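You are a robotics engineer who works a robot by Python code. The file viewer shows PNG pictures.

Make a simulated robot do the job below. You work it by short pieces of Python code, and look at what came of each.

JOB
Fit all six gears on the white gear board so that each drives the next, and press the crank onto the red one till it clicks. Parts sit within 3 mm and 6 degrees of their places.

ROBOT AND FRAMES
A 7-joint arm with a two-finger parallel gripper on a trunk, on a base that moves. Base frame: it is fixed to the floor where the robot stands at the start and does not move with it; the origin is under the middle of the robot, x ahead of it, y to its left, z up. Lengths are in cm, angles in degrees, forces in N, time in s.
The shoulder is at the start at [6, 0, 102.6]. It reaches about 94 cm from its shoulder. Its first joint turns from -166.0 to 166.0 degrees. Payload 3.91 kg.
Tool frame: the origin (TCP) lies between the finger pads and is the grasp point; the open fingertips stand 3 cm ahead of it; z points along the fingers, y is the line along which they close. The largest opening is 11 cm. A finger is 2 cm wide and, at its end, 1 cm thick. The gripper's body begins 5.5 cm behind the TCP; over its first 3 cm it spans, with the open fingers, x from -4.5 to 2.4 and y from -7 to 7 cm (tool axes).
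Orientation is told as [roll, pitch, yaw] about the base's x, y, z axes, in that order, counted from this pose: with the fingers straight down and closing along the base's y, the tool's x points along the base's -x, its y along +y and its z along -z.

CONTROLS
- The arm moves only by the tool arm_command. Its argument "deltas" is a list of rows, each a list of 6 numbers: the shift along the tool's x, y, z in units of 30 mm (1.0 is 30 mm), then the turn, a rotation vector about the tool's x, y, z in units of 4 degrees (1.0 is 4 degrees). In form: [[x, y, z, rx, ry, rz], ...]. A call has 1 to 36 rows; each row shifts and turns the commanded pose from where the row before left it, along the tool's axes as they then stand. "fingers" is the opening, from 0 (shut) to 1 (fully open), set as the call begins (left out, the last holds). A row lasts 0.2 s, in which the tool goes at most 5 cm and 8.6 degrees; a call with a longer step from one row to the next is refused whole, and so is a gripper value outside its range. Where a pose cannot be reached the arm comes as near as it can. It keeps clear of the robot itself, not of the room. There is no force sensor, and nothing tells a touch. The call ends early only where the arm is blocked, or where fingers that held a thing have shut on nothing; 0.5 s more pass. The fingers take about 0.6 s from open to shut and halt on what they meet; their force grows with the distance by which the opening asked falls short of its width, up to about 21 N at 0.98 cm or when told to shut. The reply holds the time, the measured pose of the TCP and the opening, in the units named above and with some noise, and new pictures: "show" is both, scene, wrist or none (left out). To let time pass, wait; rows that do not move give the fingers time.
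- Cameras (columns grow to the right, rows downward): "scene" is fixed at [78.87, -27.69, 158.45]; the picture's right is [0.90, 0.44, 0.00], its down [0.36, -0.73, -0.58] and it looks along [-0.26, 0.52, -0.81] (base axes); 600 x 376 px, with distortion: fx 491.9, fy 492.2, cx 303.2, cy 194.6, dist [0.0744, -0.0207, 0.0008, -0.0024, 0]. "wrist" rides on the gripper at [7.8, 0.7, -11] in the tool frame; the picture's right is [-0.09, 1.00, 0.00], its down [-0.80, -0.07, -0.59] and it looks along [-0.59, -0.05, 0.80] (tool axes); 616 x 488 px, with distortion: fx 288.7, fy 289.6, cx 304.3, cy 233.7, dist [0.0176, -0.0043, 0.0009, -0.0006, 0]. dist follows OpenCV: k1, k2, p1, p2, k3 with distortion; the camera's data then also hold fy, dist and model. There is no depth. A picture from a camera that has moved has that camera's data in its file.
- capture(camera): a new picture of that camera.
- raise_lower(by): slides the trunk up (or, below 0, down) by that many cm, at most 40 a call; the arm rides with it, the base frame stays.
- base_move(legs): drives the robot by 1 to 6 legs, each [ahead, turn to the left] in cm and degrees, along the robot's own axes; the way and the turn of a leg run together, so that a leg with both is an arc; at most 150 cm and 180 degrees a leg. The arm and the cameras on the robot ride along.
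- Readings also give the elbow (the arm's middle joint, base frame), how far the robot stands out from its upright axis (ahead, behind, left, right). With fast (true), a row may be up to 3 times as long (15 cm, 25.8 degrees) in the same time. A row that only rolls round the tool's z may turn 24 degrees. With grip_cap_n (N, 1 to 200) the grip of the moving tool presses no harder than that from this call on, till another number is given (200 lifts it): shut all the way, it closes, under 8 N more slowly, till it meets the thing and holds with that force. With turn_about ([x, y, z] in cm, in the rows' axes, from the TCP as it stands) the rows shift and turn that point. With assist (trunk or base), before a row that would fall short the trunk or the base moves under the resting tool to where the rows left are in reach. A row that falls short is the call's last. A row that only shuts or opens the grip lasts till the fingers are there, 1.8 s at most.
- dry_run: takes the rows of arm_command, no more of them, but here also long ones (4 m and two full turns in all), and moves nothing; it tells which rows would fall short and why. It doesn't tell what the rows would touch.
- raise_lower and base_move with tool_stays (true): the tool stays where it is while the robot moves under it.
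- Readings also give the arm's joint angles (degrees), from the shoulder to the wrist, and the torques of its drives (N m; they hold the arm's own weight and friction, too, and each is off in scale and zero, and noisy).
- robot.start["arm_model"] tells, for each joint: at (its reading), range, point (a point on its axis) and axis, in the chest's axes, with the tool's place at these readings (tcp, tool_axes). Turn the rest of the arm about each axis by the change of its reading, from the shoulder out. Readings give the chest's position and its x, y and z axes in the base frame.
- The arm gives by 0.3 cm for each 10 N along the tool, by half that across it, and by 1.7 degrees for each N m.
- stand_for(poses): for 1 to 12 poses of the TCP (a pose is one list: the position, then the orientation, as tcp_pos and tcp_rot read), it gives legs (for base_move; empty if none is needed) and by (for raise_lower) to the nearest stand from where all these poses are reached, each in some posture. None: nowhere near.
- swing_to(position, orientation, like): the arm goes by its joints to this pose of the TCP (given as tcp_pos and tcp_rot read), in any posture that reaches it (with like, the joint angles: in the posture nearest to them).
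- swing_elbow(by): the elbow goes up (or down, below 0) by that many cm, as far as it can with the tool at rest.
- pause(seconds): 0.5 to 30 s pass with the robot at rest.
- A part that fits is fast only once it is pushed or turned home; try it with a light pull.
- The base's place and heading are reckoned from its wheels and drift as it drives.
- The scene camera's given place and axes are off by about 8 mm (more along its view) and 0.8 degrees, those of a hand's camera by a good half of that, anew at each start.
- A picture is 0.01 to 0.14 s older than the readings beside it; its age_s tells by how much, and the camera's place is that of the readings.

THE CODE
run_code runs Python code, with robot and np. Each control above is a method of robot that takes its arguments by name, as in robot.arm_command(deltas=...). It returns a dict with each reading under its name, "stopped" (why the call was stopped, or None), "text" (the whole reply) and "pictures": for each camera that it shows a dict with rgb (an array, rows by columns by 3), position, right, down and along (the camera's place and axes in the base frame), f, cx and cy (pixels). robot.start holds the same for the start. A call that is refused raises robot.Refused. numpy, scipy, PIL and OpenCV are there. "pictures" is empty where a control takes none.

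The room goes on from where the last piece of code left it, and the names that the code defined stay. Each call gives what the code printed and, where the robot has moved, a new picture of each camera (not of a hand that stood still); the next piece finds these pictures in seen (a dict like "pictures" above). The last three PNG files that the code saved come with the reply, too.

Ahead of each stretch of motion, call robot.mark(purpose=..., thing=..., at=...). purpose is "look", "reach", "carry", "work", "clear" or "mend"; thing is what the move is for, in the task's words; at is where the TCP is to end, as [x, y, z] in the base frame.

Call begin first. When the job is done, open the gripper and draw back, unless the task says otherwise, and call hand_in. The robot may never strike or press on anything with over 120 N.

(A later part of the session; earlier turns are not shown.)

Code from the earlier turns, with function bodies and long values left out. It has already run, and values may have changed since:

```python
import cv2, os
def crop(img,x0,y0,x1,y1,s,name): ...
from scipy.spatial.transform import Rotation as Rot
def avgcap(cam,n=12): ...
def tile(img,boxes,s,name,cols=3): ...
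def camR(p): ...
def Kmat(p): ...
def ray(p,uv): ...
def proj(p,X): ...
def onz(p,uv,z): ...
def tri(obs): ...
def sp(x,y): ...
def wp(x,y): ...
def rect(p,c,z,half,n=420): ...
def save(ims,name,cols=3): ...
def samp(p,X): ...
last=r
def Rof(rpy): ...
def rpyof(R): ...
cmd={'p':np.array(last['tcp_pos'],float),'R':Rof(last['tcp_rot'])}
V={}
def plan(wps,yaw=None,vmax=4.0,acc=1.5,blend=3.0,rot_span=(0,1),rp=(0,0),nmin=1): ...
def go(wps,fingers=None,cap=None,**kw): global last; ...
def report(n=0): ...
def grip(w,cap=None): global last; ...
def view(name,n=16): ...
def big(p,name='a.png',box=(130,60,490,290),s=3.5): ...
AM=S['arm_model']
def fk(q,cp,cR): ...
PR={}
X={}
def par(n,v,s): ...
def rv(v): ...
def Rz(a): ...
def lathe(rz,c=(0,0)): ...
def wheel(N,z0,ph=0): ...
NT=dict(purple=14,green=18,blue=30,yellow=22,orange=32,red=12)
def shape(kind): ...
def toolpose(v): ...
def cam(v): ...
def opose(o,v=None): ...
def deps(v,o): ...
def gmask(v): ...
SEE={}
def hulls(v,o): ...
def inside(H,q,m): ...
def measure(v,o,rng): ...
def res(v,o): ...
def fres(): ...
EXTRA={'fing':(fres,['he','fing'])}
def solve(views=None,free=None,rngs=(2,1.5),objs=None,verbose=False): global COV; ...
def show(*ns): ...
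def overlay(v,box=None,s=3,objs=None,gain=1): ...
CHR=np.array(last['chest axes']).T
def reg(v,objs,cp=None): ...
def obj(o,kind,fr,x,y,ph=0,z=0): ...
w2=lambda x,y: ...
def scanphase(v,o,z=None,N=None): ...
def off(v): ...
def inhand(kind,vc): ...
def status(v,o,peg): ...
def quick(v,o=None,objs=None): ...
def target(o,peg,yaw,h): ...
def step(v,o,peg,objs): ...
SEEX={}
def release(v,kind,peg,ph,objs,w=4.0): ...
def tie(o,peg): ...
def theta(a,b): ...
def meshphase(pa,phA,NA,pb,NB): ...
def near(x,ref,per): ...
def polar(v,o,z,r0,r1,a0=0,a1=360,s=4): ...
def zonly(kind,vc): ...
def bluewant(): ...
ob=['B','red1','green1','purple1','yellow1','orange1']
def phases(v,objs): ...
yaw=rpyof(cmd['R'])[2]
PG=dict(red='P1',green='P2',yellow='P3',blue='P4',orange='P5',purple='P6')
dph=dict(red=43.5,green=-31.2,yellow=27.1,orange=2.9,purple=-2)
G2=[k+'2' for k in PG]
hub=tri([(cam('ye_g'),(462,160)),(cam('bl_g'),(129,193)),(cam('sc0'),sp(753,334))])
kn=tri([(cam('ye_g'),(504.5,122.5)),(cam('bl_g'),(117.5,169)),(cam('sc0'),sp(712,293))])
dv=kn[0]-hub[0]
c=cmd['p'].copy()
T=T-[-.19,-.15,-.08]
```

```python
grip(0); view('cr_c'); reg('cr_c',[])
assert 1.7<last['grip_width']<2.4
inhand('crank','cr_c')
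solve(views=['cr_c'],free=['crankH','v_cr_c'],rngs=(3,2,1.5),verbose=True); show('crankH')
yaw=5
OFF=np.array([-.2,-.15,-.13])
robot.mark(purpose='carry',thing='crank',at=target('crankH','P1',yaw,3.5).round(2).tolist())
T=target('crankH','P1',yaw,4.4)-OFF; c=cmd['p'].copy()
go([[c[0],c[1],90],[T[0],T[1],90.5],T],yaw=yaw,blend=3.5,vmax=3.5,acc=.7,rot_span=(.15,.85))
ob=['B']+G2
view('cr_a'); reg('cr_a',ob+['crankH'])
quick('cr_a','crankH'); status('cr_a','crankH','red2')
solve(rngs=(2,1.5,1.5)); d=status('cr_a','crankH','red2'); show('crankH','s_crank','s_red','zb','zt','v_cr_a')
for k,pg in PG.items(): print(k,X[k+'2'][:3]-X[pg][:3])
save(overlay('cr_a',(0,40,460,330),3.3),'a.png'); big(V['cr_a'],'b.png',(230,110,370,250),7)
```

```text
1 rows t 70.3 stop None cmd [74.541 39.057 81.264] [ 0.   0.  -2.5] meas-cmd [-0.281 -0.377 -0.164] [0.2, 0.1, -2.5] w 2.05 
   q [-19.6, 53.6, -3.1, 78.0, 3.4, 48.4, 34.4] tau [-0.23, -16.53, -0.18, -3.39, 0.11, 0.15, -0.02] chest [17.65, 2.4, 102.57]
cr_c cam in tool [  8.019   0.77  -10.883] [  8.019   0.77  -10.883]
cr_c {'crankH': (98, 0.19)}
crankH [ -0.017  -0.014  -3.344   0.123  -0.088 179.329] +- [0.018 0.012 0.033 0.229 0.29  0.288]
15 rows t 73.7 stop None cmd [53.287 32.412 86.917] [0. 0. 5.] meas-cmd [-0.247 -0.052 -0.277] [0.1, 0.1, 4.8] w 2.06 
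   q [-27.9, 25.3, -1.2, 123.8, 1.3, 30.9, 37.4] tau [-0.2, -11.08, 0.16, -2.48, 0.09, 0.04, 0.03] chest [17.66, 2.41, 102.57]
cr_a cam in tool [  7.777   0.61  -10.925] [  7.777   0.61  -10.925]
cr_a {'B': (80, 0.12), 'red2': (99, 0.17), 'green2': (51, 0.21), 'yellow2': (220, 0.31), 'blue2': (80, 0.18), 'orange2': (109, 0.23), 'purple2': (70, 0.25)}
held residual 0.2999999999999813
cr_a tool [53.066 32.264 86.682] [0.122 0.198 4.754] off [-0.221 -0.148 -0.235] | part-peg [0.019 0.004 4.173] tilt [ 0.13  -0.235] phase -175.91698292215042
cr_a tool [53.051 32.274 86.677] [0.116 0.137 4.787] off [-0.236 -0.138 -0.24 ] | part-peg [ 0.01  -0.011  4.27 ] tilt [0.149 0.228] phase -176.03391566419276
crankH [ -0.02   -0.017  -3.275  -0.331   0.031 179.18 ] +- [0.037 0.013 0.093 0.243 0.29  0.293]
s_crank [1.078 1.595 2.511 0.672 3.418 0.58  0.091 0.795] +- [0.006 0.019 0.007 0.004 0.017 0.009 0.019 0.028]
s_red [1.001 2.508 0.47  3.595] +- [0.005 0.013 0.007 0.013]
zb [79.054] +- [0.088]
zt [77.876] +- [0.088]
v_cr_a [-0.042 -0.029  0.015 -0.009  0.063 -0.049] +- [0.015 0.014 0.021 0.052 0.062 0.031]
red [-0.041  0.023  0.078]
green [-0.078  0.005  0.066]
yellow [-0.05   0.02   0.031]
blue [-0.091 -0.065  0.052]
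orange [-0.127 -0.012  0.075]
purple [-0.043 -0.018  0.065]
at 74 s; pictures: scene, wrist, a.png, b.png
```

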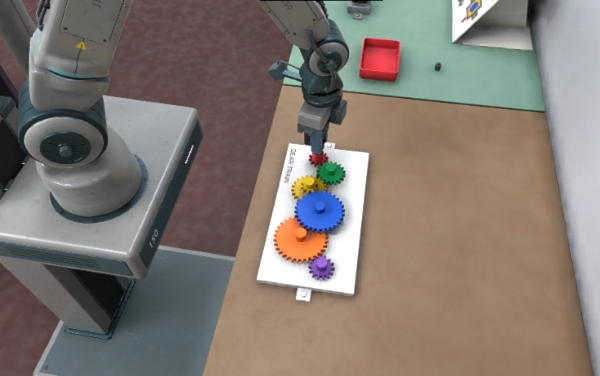

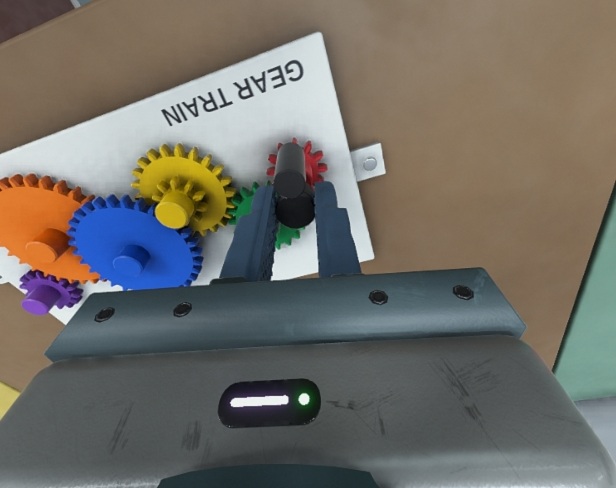

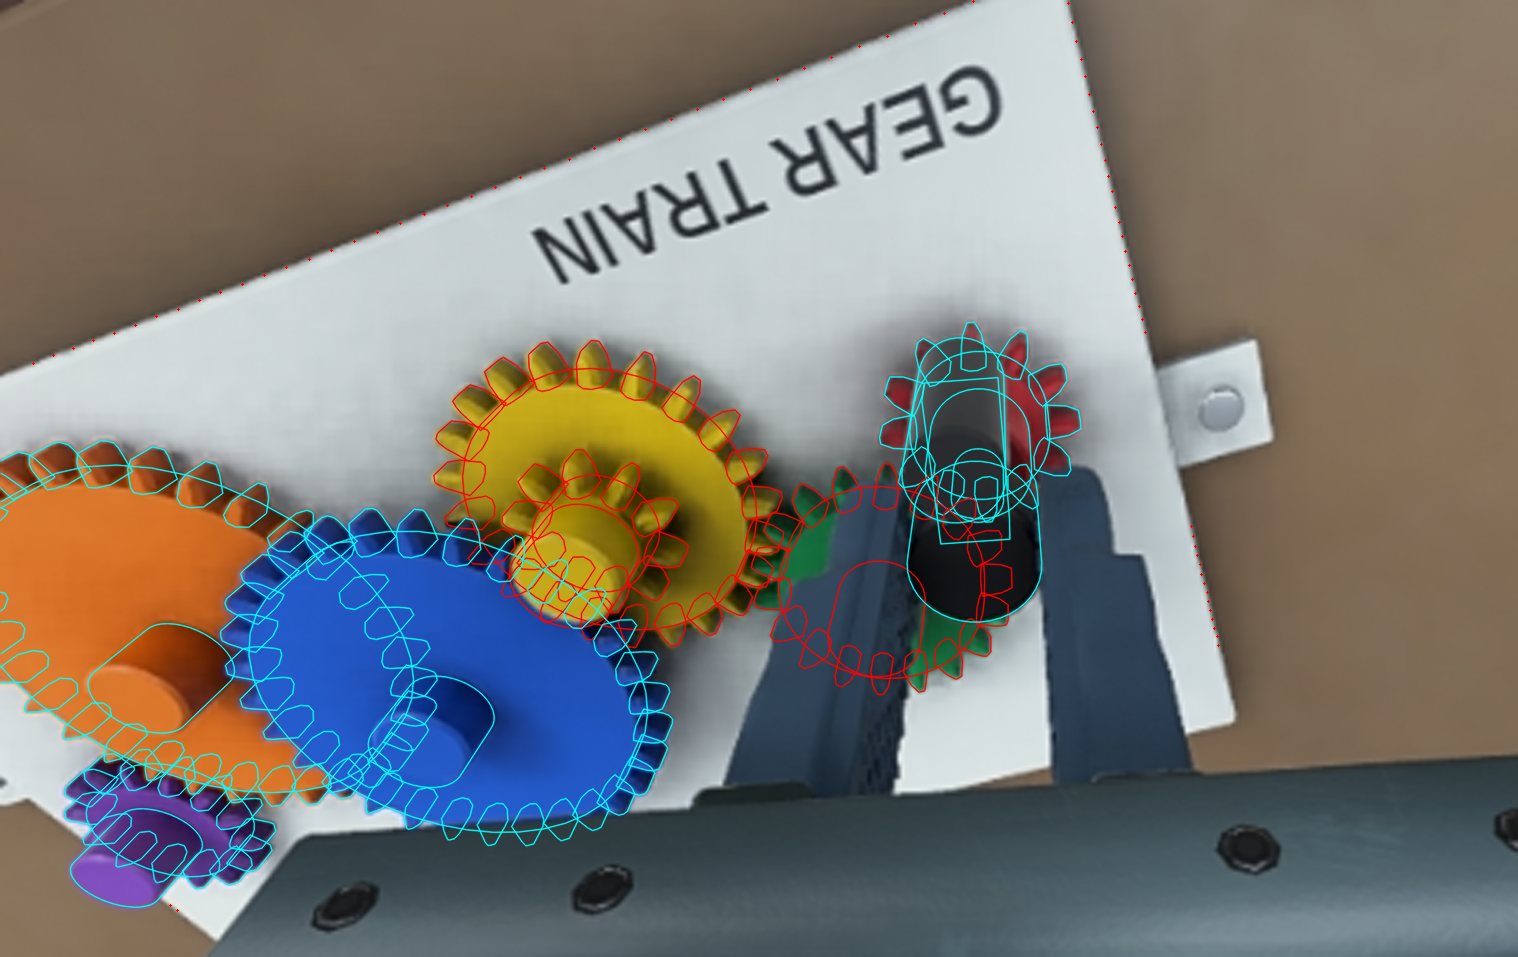

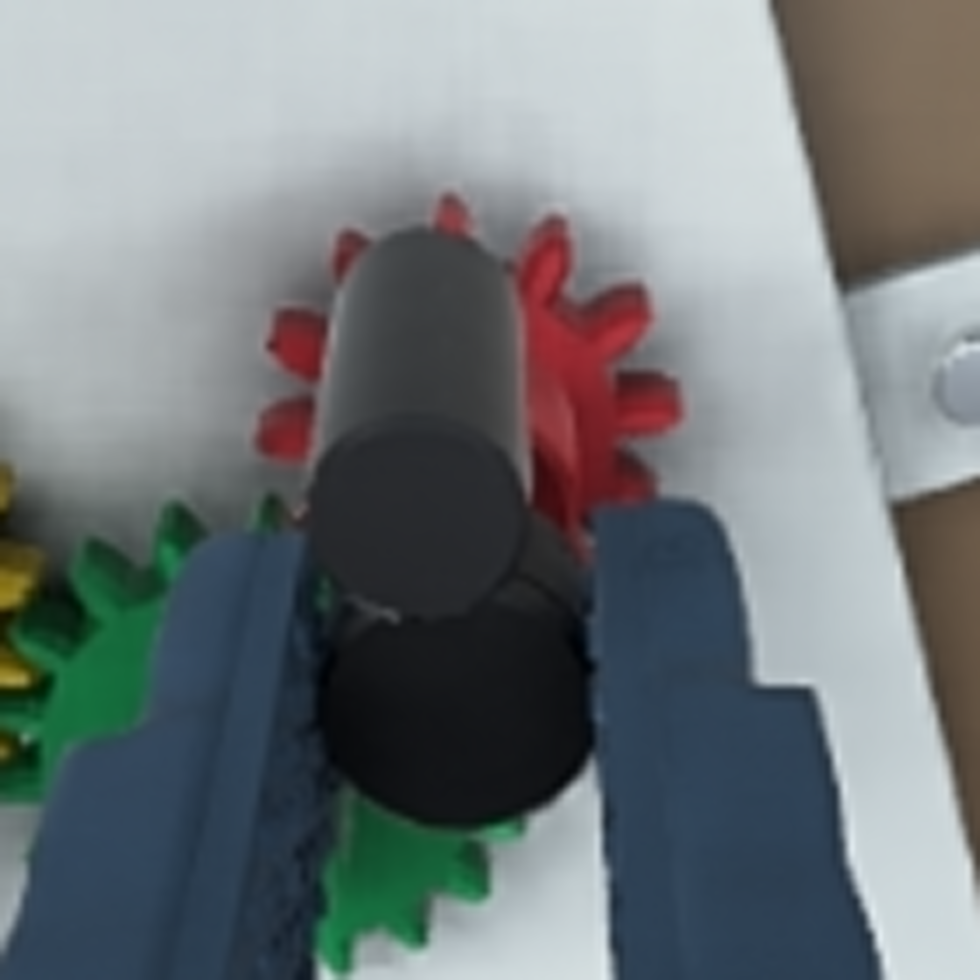

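```python
ob=['B','green2','yellow2','blue2','orange2','~red2']
def jac(q):
    R=np.eye(3); t=np.zeros(3); A=[];Pp=[]
    for i in range(7):
        ax=np.array(AM['axis'][i]); ax/=np.linalg.norm(ax); pt=np.array(AM['point'][i])
        A.append(CHR@R@ax); Pp.append(CHR@(t+R@pt))
        Ri=Rot.from_rotvec(ax*np.radians(q[i]-AM['at'][i])).as_matrix(); t=t+R@(pt-Ri@pt); R=R@Ri
    tip=CHR@(t+R@(np.array(AM['tcp'])-[0,0,3]))
    return np.array([np.cross(a,tip-p) for a,p in zip(A,Pp)])
tau0=np.array([-.2,-11.1,.16,-2.2,.09,0,0])
def force():
    w=1/np.array([.6,.4,.4,.25,.08,.08,.05])
    F=np.linalg.lstsq(jac(last['joint angles'])*w[:,None],-(np.array(last['joint torques'])-tau0)*w,rcond=None)[0]; print('force on tool',F); return F
def cstep(v):
    view(v,12); reg(v,ob+['crankH']); quick(v,'crankH',objs=ob[:-1]); d=status(v,'crankH','red2'); SEEX[v]=SEE.pop(v); return d,force()
go([cmd['p']+[0,0,3.05-d[2]]],vmax=.4,acc=.4)
d,F=cstep('cr_b')
if F[2]<5:
    go([cmd['p']+[0,0,2.35-d[2]]],vmax=.25,acc=.3)
    d,F=cstep('cr_d'); big(V['cr_d'],'b.png',(230,110,370,250),7)
```

```text
5 rows t 74.9 stop None cmd [53.287 32.412 85.697] [0. 0. 5.] meas-cmd [-0.227 -0.162 -0.157] [0.2, 0.1, 4.8] w 2.06 
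   q [-27.9, 26.8, -1.1, 124.1, 1.3, 29.0, 37.4] tau [0.14, -10.86, 0.14, -2.04, 0.14, -0.09, -0.07] chest [17.64, 2.4, 102.56]
cr_b cam in tool [  7.937   0.753 -10.904] [  7.937   0.753 -10.904]
cr_b {'B': (79, 0.08), 'green2': (63, 0.15), 'yellow2': (231, 0.23), 'blue2': (73, 0.2), 'orange2': (108, 0.12)}
held residual 0.10000000000002107
cr_b tool [52.978 32.235 85.523] [0.151 0.086 4.792] off [-0.309 -0.177 -0.173] | part-peg [-0.06  -0.048  3.117] tilt [0.101 0.189] phase -176.0279431312268
force on tool [-0.001 -0.003  0.011]
4 rows t 76.0 stop None cmd [53.287 32.412 84.93 ] [0. 0. 5.] meas-cmd [-0.317 -0.082  0.05 ] [0.3, 0.1, 4.8] w 2.06 
   q [-27.8, 27.7, -1.1, 124.0, 1.4, 28.3, 37.3] tau [-0.42, -9.38, 0.81, -2.2, 0.26, -0.38, -0.04] chest [17.61, 2.37, 102.58]
cr_d cam in tool [  7.78    0.729 -10.923] [  7.78    0.729 -10.923]
cr_d {'B': (77, 0.11), 'green2': (66, 0.19), 'yellow2': (232, 0.26), 'blue2': (71, 0.18), 'orange2': (93, 0.16)}
held residual 0.10000000000000203
cr_d tool [53.052 32.288 84.988] [0.187 0.088 4.797] off [-0.235 -0.124  0.058] | part-peg [0.013 0.007 2.581] tilt [0.106 0.153] phase -176.02364126072823
force on tool [-0.003 -0.021  0.049]
at 76 s; pictures: scene, wrist, b.png
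```

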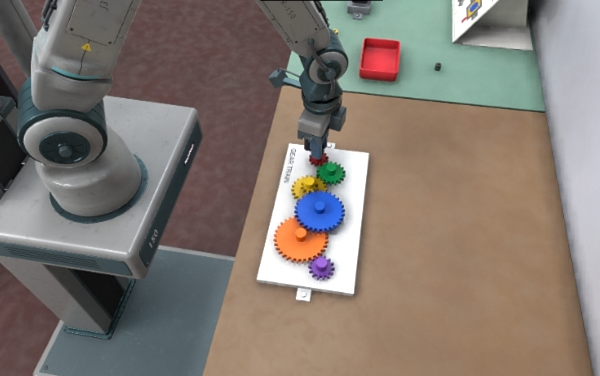

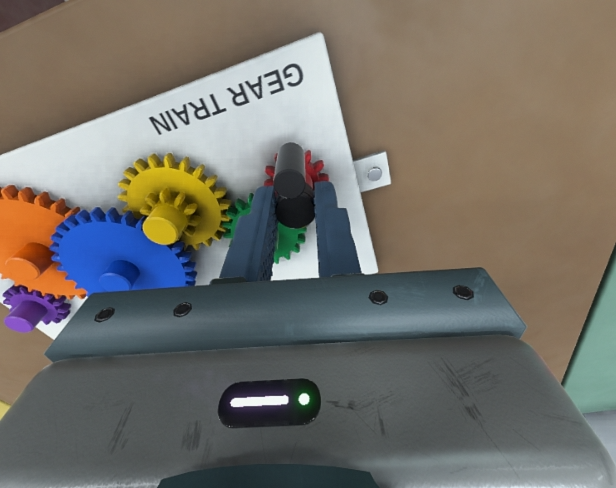

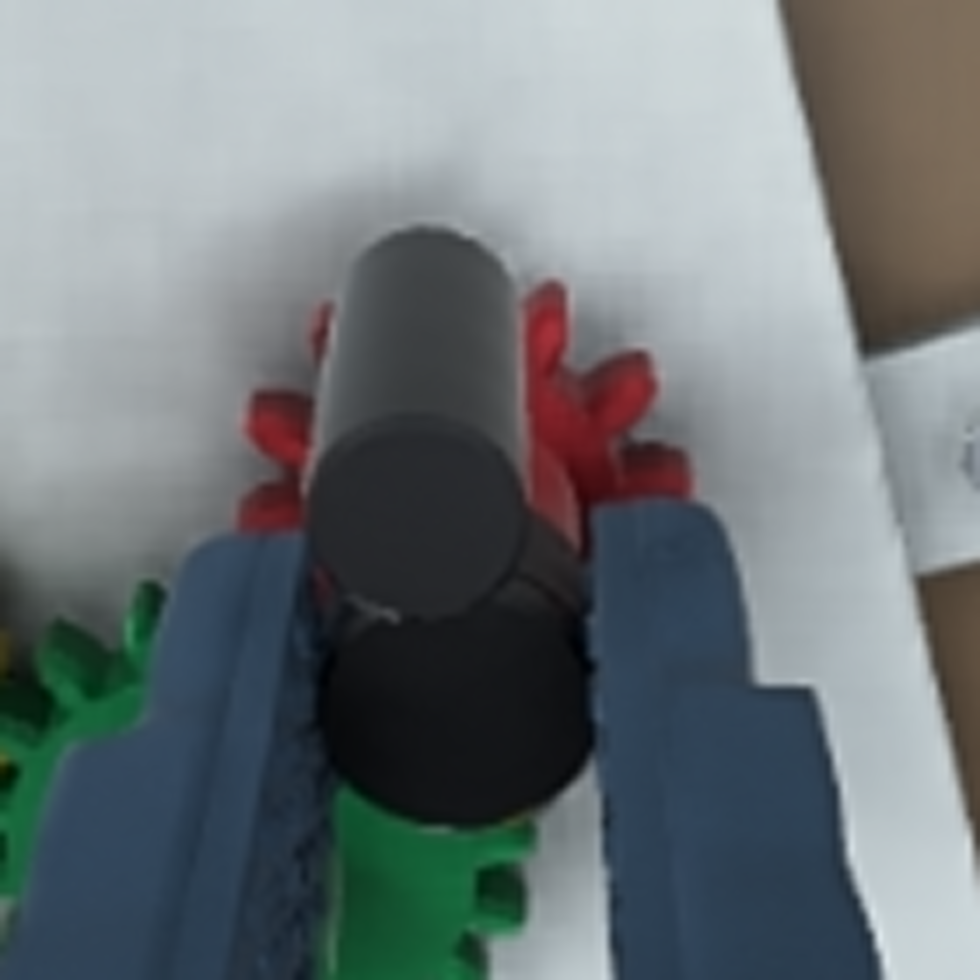

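```python
def force():
    w=1/np.array([.6,.4,.4,.25,.08,.08,.05])
    F=100*np.linalg.lstsq(jac(last['joint angles'])*w[:,None],-(np.array(last['joint torques'])-tau0)*w,rcond=None)[0]; print('force on tool, N',F); return F
robot.mark(purpose='work',thing='crank',at=[53.05,32.29,84.8])
go([cmd['p']+[0,0,-.65]],vmax=.2,acc=.2)
d,F=cstep('cr_e'); big(V['cr_e'],'b.png',(230,110,370,250),7)
```

```text
5 rows t 77.0 stop None cmd [53.287 32.412 84.28 ] [0. 0. 5.] meas-cmd [-0.297 -0.102  0.67 ] [0.3, 0.1, 4.8] w 2.06 
   q [-27.7, 27.9, -1.1, 123.8, 1.4, 28.3, 37.3] tau [-0.99, -5.71, -0.21, -0.84, -0.04, -1.17, 0.06] chest [17.52, 2.29, 102.61]
cr_e cam in tool [  7.79    0.73  -10.923] [  7.79    0.73  -10.923]
cr_e {'B': (77, 0.12), 'green2': (66, 0.13), 'yellow2': (235, 0.26), 'blue2': (69, 0.16), 'orange2': (93, 0.14)}
held residual 0.10000000000001544
cr_e tool [53.076 32.267 84.955] [0.202 0.062 4.773] off [-0.211 -0.145  0.675] | part-peg [ 0.039 -0.013  2.549] tilt [0.082 0.136] phase -176.04691276669618
force on tool, N [-3.858 -2.637 16.79 ]
at 77 s; pictures: scene, wrist, b.png
```

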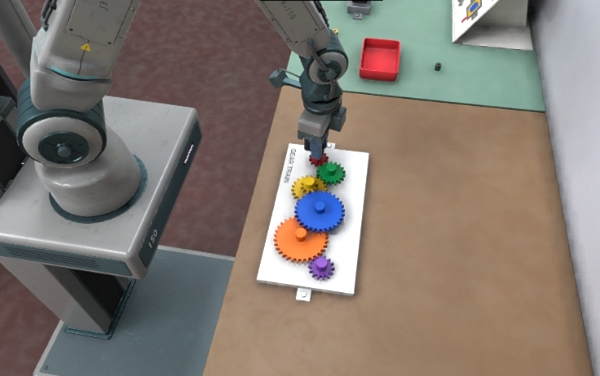

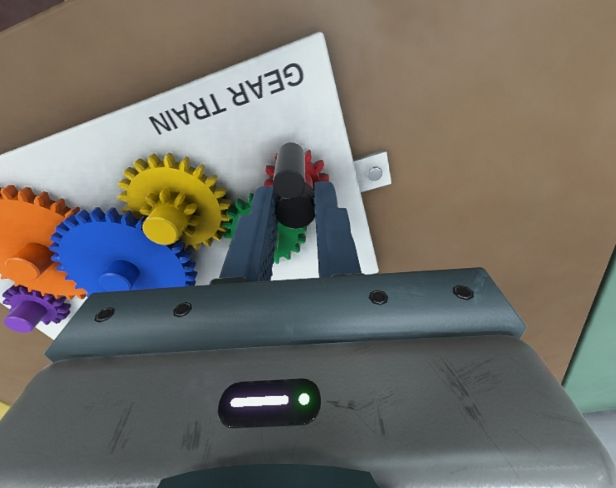

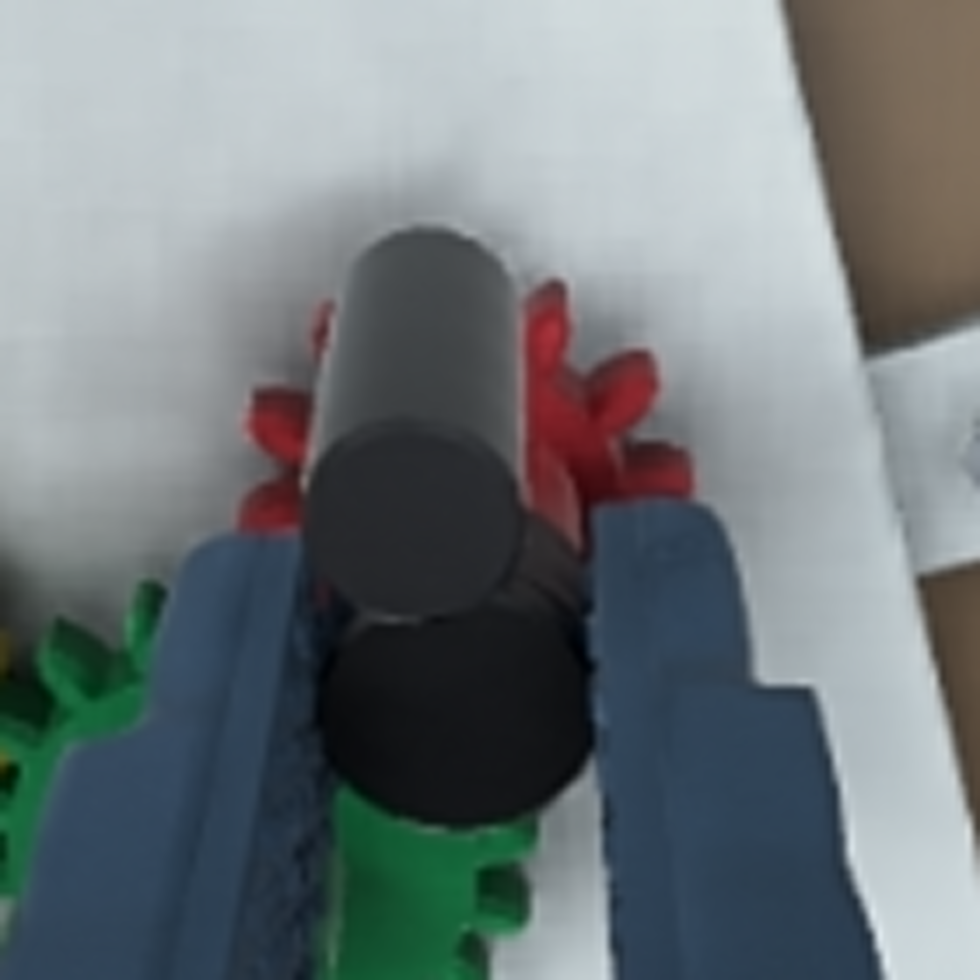

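```python
go([cmd['p']+[0,0,-.45]],vmax=.2,acc=.2)
d,F=cstep('cr_f'); big(V['cr_f'],'b.png',(230,110,370,250),7)
```

```text
4 rows t 78.3 stop None cmd [53.287 32.412 83.83 ] [0. 0. 5.] meas-cmd [-0.147 -0.052  0.7  ] [0.3, 0.0, 4.8] w 2.09 
   q [-27.8, 28.5, -1.2, 123.9, 1.4, 27.5, 37.3] tau [-0.85, -5.68, 0.41, -0.29, 0.13, -0.64, 0.01] chest [17.57, 2.31, 102.58]
cr_f cam in tool [  7.866   0.556 -10.757] [  7.866   0.556 -10.757]
cr_f {'B': (73, 0.13), 'green2': (65, 0.11), 'yellow2': (234, 0.26), 'blue2': (61, 0.2), 'orange2': (97, 0.29)}
held residual 1.0999999999999182
cr_f tool [53.145 32.258 84.445] [0.286 0.044 4.732] off [-0.142 -0.154  0.615] | part-peg [ 0.109 -0.018  2.038] tilt [0.071 0.051] phase -176.08827883201513
force on tool, N [-1.502 -2.133 15.299]
at 78 s; pictures: scene, wrist, b.png
```

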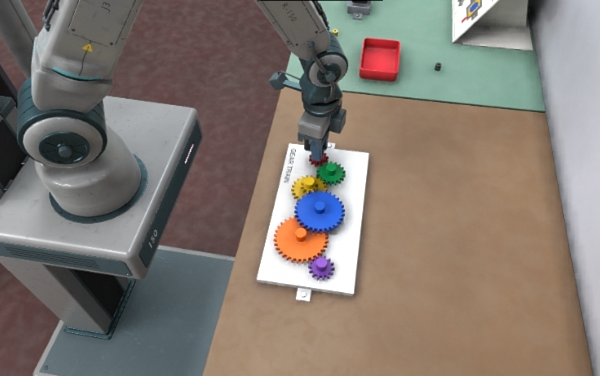

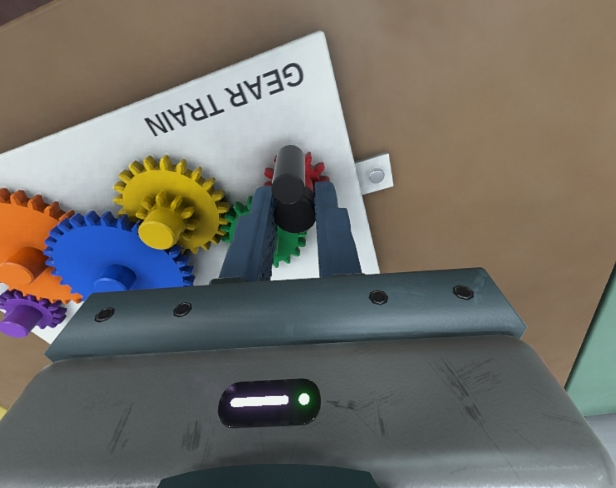

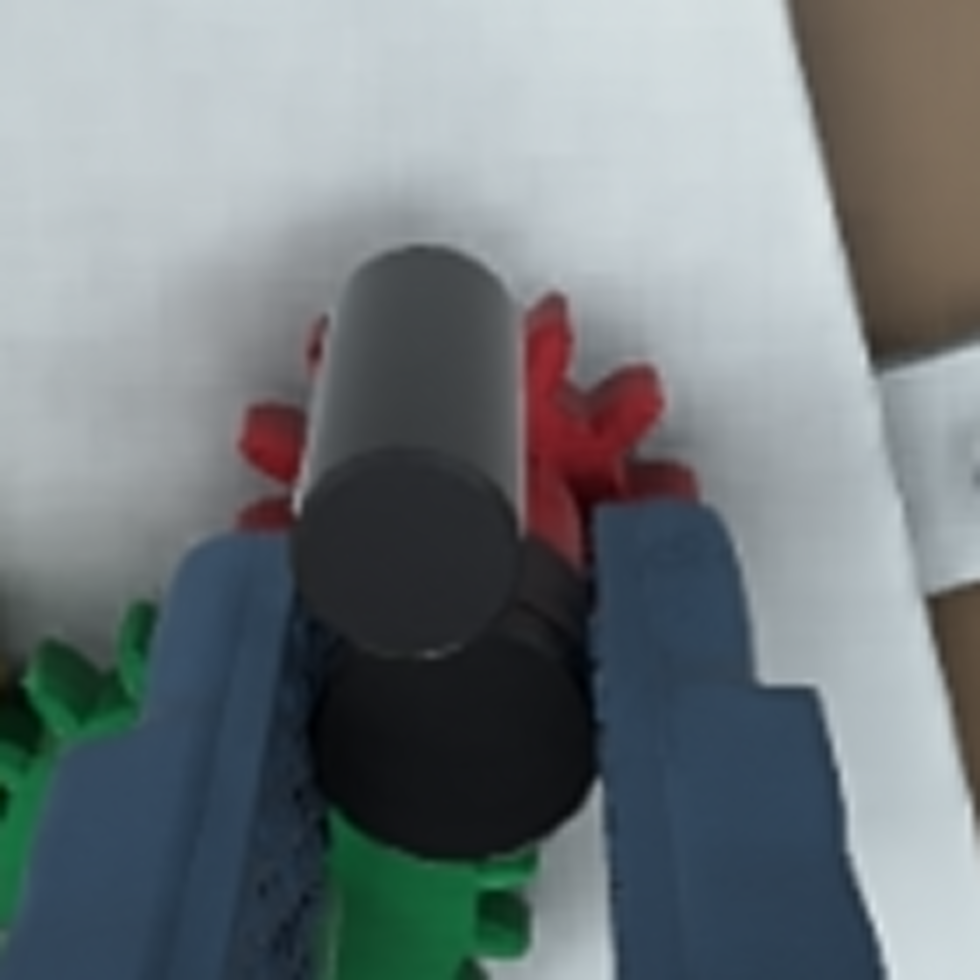

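```python
def fitloose(v):
    a,b='crank_'+v,'red_'+v
    obj(a,'crank','zb',*X['red2'][:2],-176,2.62); PR[a][1][:5]=[.08,.08,.5,1,1]
    obj(b,'red','zb',*X['red2'][:2],X['red2'][5],.08); PR[b][1][:5]=[.08,.08,.5,1,1]
    SEE[v]=ob[:-1]+[a,b]
    solve(views=[v],free=['v_'+v,a,b],rngs=(4,3,2,1.5,1.5),verbose=True); show(a,b)
    im=overlay(v,(240,125,350,245),6,[a,b],1.3); SEE.pop(v); return im
ims=[fitloose('cr_e'),fitloose('cr_f')]
robot.mark(purpose='work',thing='crank',at=[53.08,32.28,84.85])
go([cmd['p']+[-.03,0,1.13]],vmax=.35,acc=.3)
d,F=cstep('cr_p'); ims.append(fitloose('cr_p'))
save(ims,'a.png',3)
save([cv2.resize(V[v]['rgb'][125:265,220:400],None,fx=4.5,fy=4.5,interpolation=cv2.INTER_CUBIC) for v in('cr_f','cr_p')],'b.png',2)
```

```text
cr_e {'B': (77, 0.14), 'green2': (65, 0.12), 'yellow2': (233, 0.27), 'blue2': (70, 0.15), 'orange2': (99, 0.1), 'crank_cr_e': (30, 0.05), 'red_cr_e': (74, 0.14)}
crank_cr_e [  53.048   32.268    2.659    0.061    0.031 -176.073] +- [0.053 0.055 0.162 0.981 0.977 1.388]
red_cr_e [53.072 32.272  0.033 -0.028  0.321 95.706] +- [0.044 0.014 0.091 0.741 0.821 0.326]
cr_f {'B': (73, 0.13), 'green2': (61, 0.15), 'yellow2': (235, 0.26), 'blue2': (61, 0.16), 'orange2': (99, 0.33), 'crank_cr_f': (30, 0.06), 'red_cr_f': (66, 0.13)}
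crank_cr_f [  53.064   32.258    2.659    0.063    0.166 -176.01 ] +- [0.051 0.057 0.152 0.983 0.972 1.433]
red_cr_f [53.071 32.262  0.066 -0.144 -0.156 95.557] +- [0.042 0.016 0.086 0.756 0.864 0.388]
5 rows t 79.6 stop None cmd [53.257 32.412 84.96 ] [0. 0. 5.] meas-cmd [-0.227 -0.112 -0.01 ] [0.1, 0.1, 4.8] w 2.05 
   q [-28.1, 27.8, -1.3, 123.9, 1.2, 28.3, 37.6] tau [-2.23, -11.38, 1.33, -2.69, 0.42, -0.48, 0.05] chest [17.51, 2.4, 102.57]
cr_p cam in tool [  7.86    0.697 -10.865] [  7.86    0.697 -10.865]
cr_p {'B': (77, 0.13), 'green2': (66, 0.17), 'yellow2': (230, 0.25), 'blue2': (72, 0.2), 'orange2': (93, 0.13)}
held residual Traceback (most recent call last):
  File "code45", line 11, in <module>
    d,F=cstep('cr_p'); ims.append(fitloose('cr_p'))
        ~~~~~^^^^^^^^
  File "code42", line 15, in cstep
    view(v,12); reg(v,ob+['crankH']); quick(v,'crankH',objs=ob[:-1]); d=status(v,'crankH','red2'); SEEX[v]=SEE.pop(v); return d,force()
                                      ~~~~~^^^^^^^^^^^^^^^^^^^^^^^^^
  File "code15", line 6, in quick
    if o: print('held residual',end=' '); measure(v,o,1.5); par('b_'+v+o,[0],.15); print(np.median(np.abs(res(v,o))))
                                                                                                          ~~~^^^^^
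KeyError: ('cr_p', 'crankH')
at 80 s; pictures: scene, wrist
```

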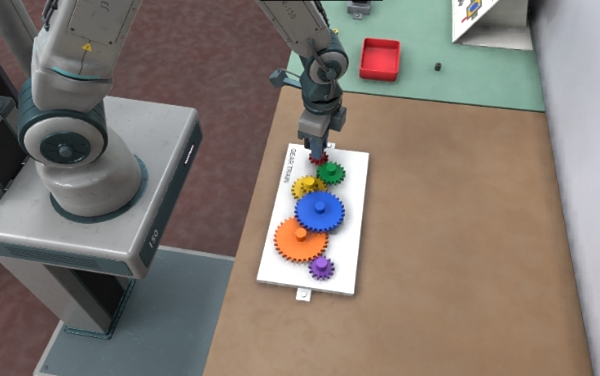

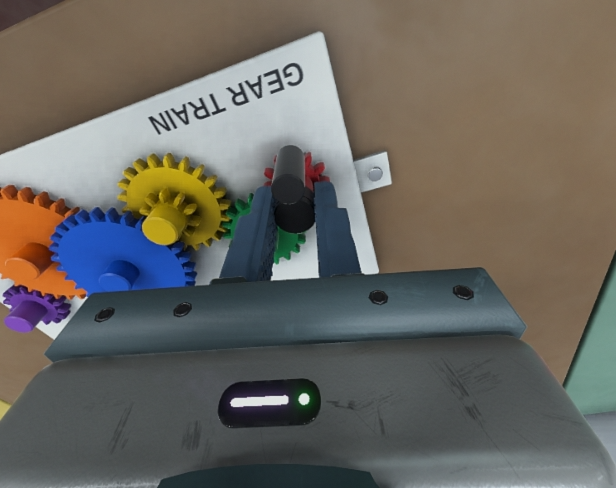

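```python
ims.append(fitloose('cr_p')); force()
print([toolpose(v)[0] for v in('cr_e','cr_f','cr_p')])
save(ims,'a.png',3)
save([cv2.resize(V[v]['rgb'][130:250,245:345]*1.3,None,fx=6,fy=6,interpolation=cv2.INTER_CUBIC) for v in('cr_e','cr_f','cr_p')],'b.png',3)
V['sc4']=avgcap('scene',8)
save([cv2.resize(V[v]['rgb'][125:190,290:350],None,fx=10,fy=10,interpolation=cv2.INTER_CUBIC) for v in('sc3','sc4')],'c.png',2)
```

```text
cr_p {'B': (77, 0.12), 'green2': (60, 0.11), 'yellow2': (229, 0.27), 'blue2': (72, 0.19), 'orange2': (92, 0.13), 'crank_cr_p': (29, 0.09), 'red_cr_p': (62, 0.09)}
crank_cr_p [  53.028   32.299    3.057   -0.048    0.018 -175.541] +- [0.052 0.058 0.153 0.984 0.972 1.468]
red_cr_p [53.044 32.271  0.453 -0.315  0.086 95.656] +- [0.042 0.016 0.088 0.754 0.89  0.395]
force on tool, N [ 0.728 -3.497  1.135]
[array([53.074, 32.269, 84.956]), array([53.147, 32.255, 84.448]), array([53.08 , 32.294, 84.899])]
at 80 s; pictures: a.png, b.png, c.png
```

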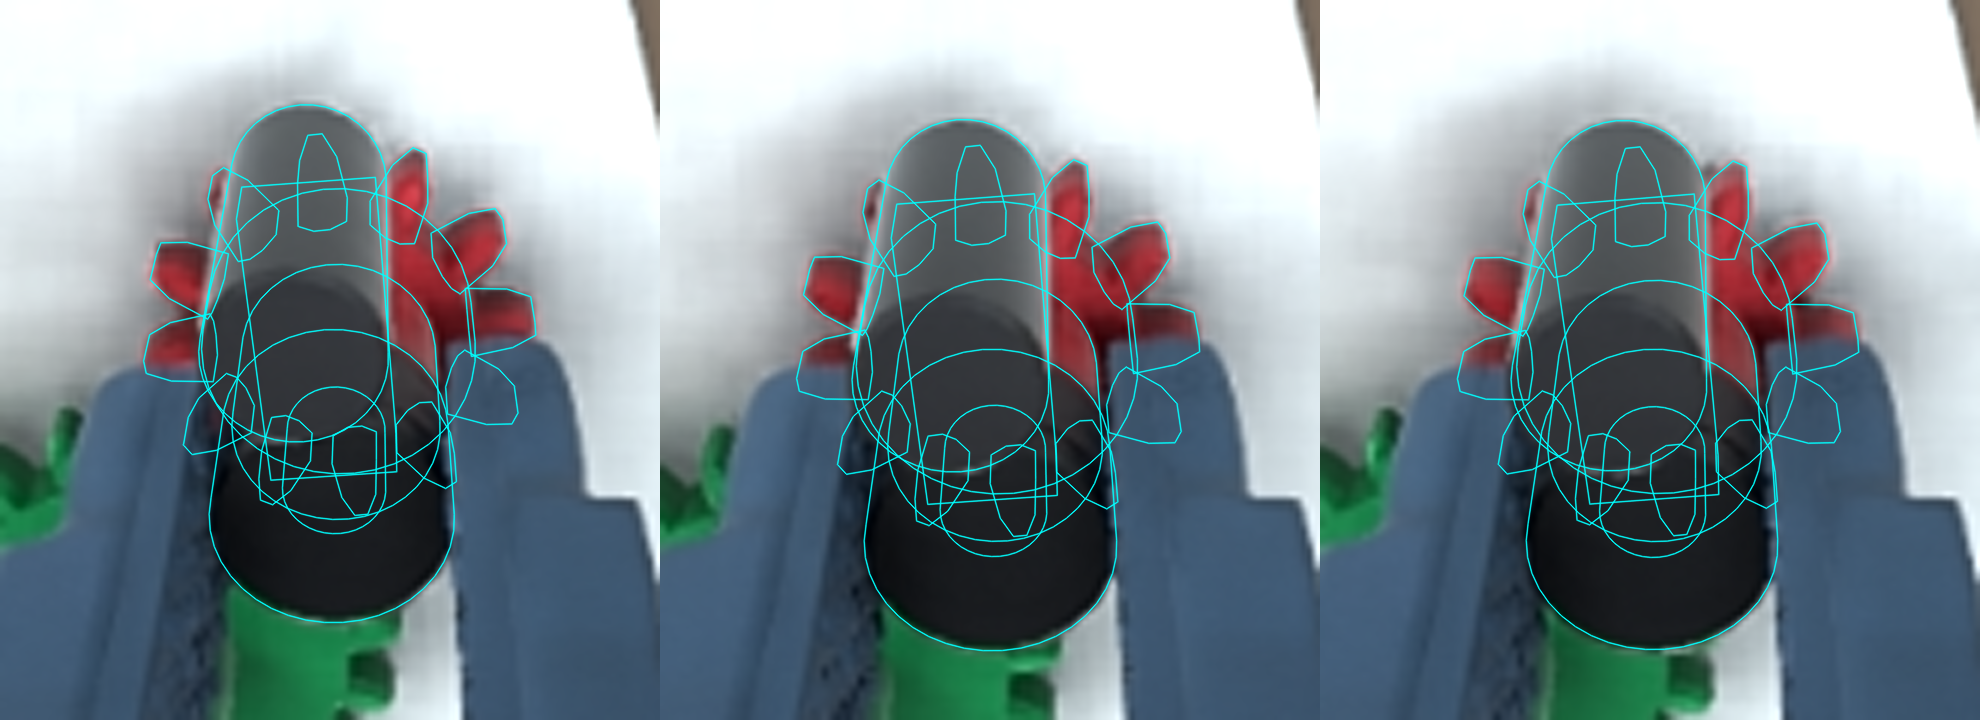

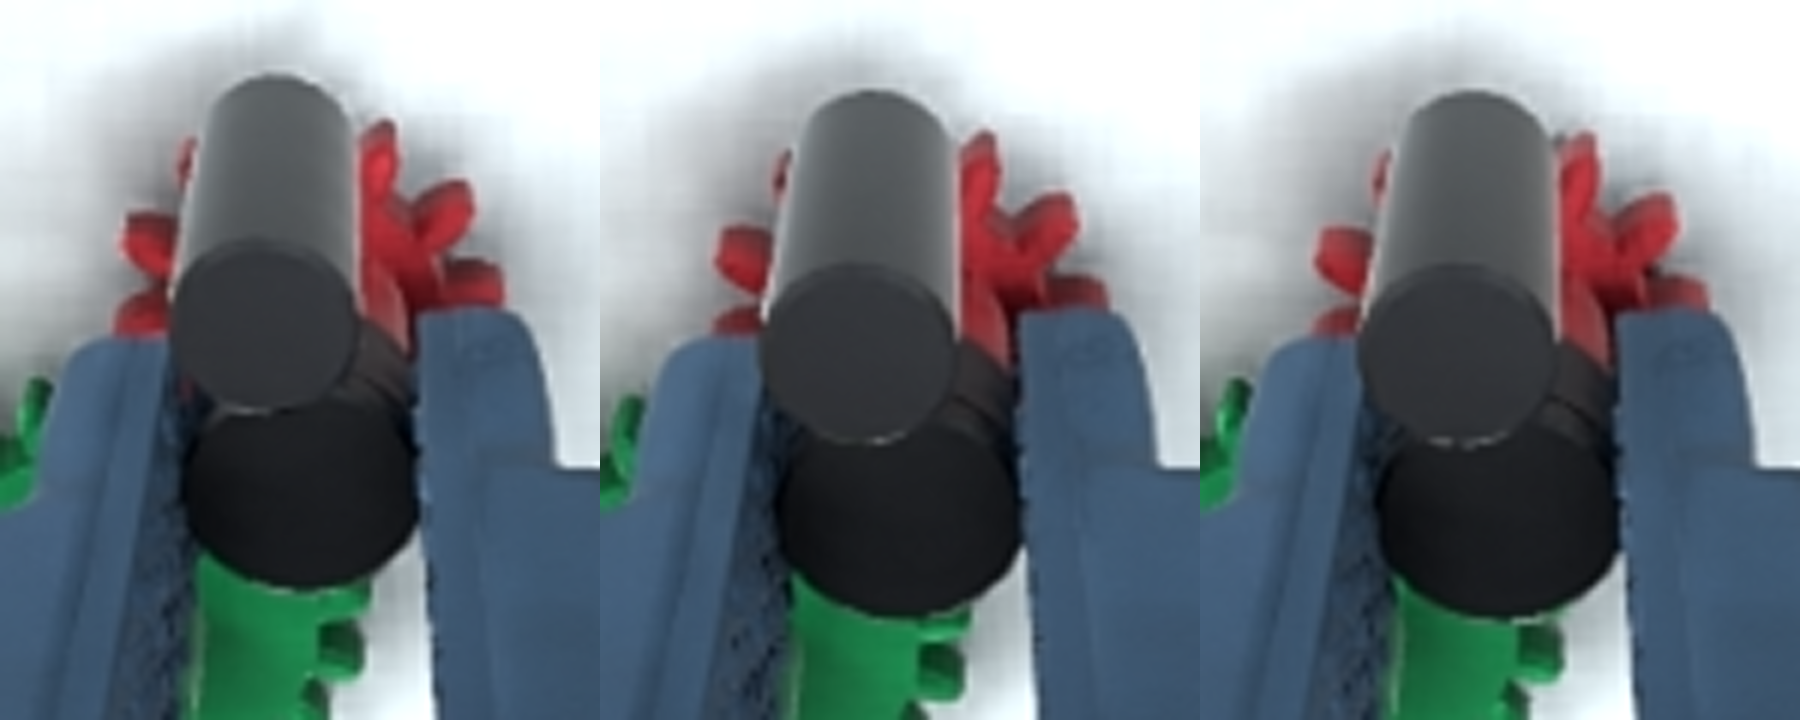

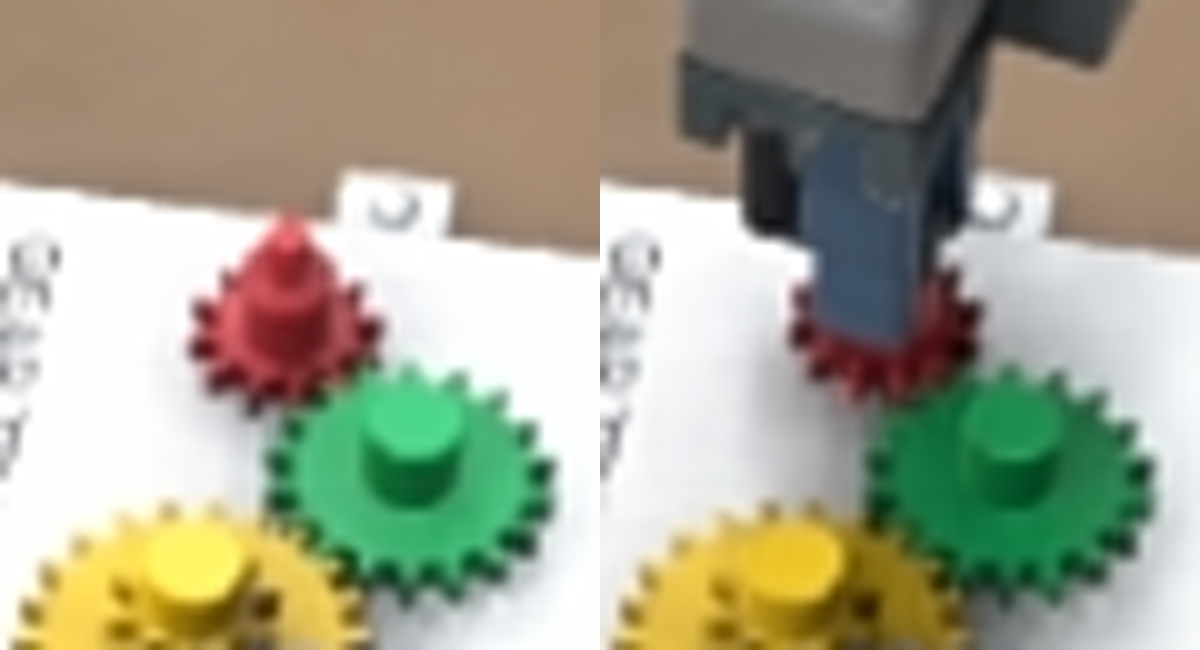

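```python
go([cmd['p']+[-.01,-.08,-.05]],vmax=.2,acc=.2,nmin=2)
view('cr_q',12); reg('cr_q',ob); im=fitloose('cr_q'); force(); print(toolpose('cr_q')[0])
save([cv2.resize(V[v]['rgb'][130:250,245:345]*1.3,None,fx=6,fy=6,interpolation=cv2.INTER_CUBIC) for v in('cr_p','cr_q')],'b.png',2)
```

```text
2 rows t 80.1 stop None cmd [53.247 32.332 84.91 ] [0. 0. 5.] meas-cmd [-0.287 -0.072 -0.21 ] [0.1, -0.1, 5.0] w 2.05 
   q [-27.7, 27.7, -1.1, 124.2, 1.4, 27.9, 37.2] tau [0.11, -11.18, 0.59, -1.71, 0.24, 0.12, -0.04] chest [17.51, 2.43, 102.58]
cr_q cam in tool [  7.787   0.632 -11.073] [  7.787   0.632 -11.073]
cr_q {'B': (77, 0.08), 'green2': (59, 0.14), 'yellow2': (233, 0.24), 'blue2': (67, 0.22), 'orange2': (99, 0.16), 'crank_cr_q': (29, 0.09), 'red_cr_q': (63, 0.12)}
crank_cr_q [  53.035   32.277    2.869    0.012    0.061 -174.344] +- [0.052 0.064 0.156 0.989 0.972 1.584]
red_cr_q [53.021 32.219  0.39  -0.133 -0.04  95.629] +- [0.042 0.015 0.087 0.761 0.895 0.397]
force on tool, N [ 1.097 -0.26  -0.001]
[53.056 32.221 84.815]
at 80 s; pictures: scene, wrist, b.png
```

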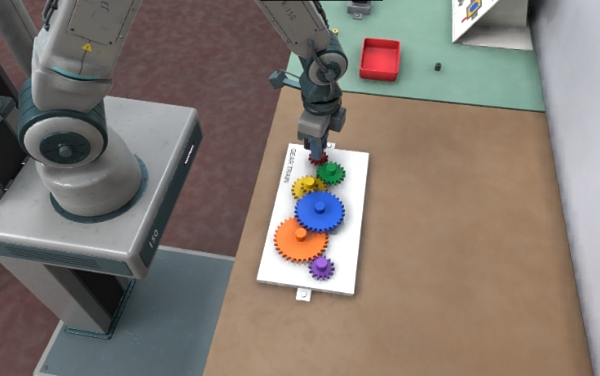

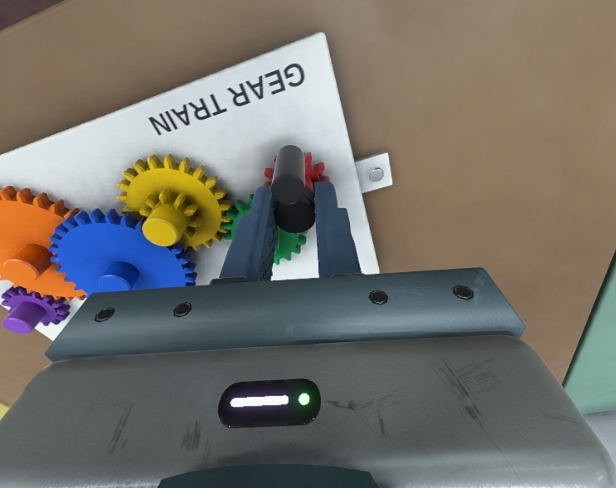

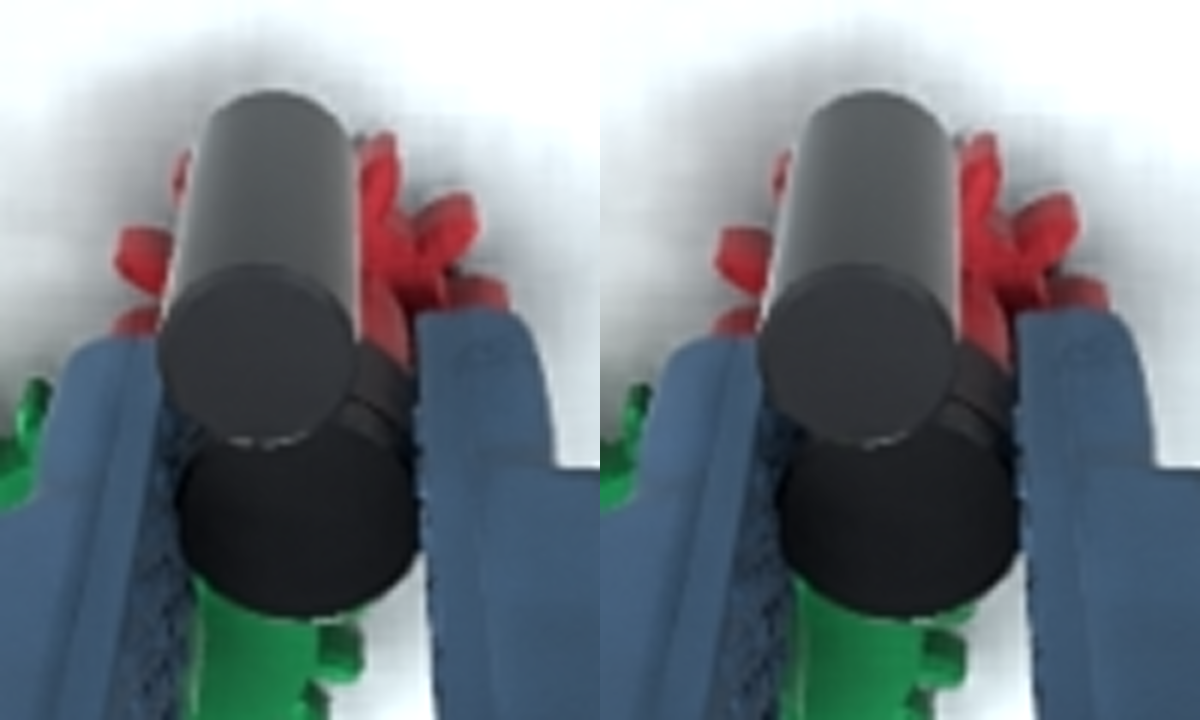

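```python
robot.mark(purpose='work',thing='crank',at=[53.08,32.24,84.45])
go([cmd['p']+[.02,.01,-.5]],vmax=.25,acc=.25); force()
robot.mark(purpose='clear',thing='crank',at=[52,24,99])
grip(5.0); view('cr_r',12); reg('cr_r',ob); im=fitloose('cr_r')
c=cmd['p'].copy()
go([[c[0],c[1],94],[52.2,24.1,99]],yaw=15,fingers=11,vmax=3,acc=.8,blend=3.5,rot_span=(.45,1))
view('fin',24); V['sc5']=avgcap('scene',12)
big(V['fin'],'a.png',(130,90,480,290),4); crop(V['sc5']['rgb'],260,125,380,300,6,'b.png'); save(im,'c.png')
```

```text
4 rows t 81.1 stop None cmd [53.267 32.342 84.41 ] [0. 0. 5.] meas-cmd [-0.277  0.008  0.08 ] [0.1, 0.0, 4.8] w 2.05 
   q [-27.8, 28.4, -1.1, 124.1, 1.4, 27.5, 37.3] tau [-0.96, -10.25, -0.25, -1.44, -0.04, -0.18, 0.04] chest [17.49, 2.41, 102.58]
force on tool, N [-0.835  0.198  3.363]
1 rows t 81.7 stop None cmd [53.267 32.342 84.41 ] [0. 0. 5.] meas-cmd [-0.207 -0.082 -0.09 ] [0.1, 0.0, 4.8] w 4.96 
   q [-27.8, 28.5, -1.2, 124.1, 1.4, 27.3, 37.3] tau [0.27, -10.99, 0.45, -2.05, 0.17, 0.01, -0.05] chest [17.5, 2.42, 102.57]
cr_r cam in tool [  7.796   0.513 -10.859] [  7.796   0.513 -10.859]
cr_r {'B': (63, 0.08), 'green2': (97, 0.11), 'yellow2': (197, 0.24), 'blue2': (41, 0.18), 'orange2': (98, 0.3), 'crank_cr_r': (43, 0.08), 'red_cr_r': (116, 0.15)}
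crank_cr_r [  53.026   32.247    2.609    0.087    0.059 -175.669] +- [0.038 0.028 0.088 0.937 0.961 0.649]
red_cr_r [53.03  32.236  0.028 -0.074 -0.16  95.691] +- [0.037 0.01  0.074 0.583 0.722 0.246]
10 rows t 84.0 stop None cmd [52.2 24.1 99. ] [ 0.  0. 15.] meas-cmd [-0.29 -0.13 -0.07] [0.2, -0.1, 14.7] w 10.95 
   q [-21.2, 3.8, -3.1, 128.6, 0.5, 47.5, 19.6] tau [-0.5, -6.35, 0.12, -3.57, 0.12, 0.11, 0.0] chest [17.52, 2.42, 102.57]
fin cam in tool [  7.908   0.639 -10.892] [  7.908   0.639 -10.892]
at 84 s; pictures: scene, wrist, a.png, b.png, c.png
```

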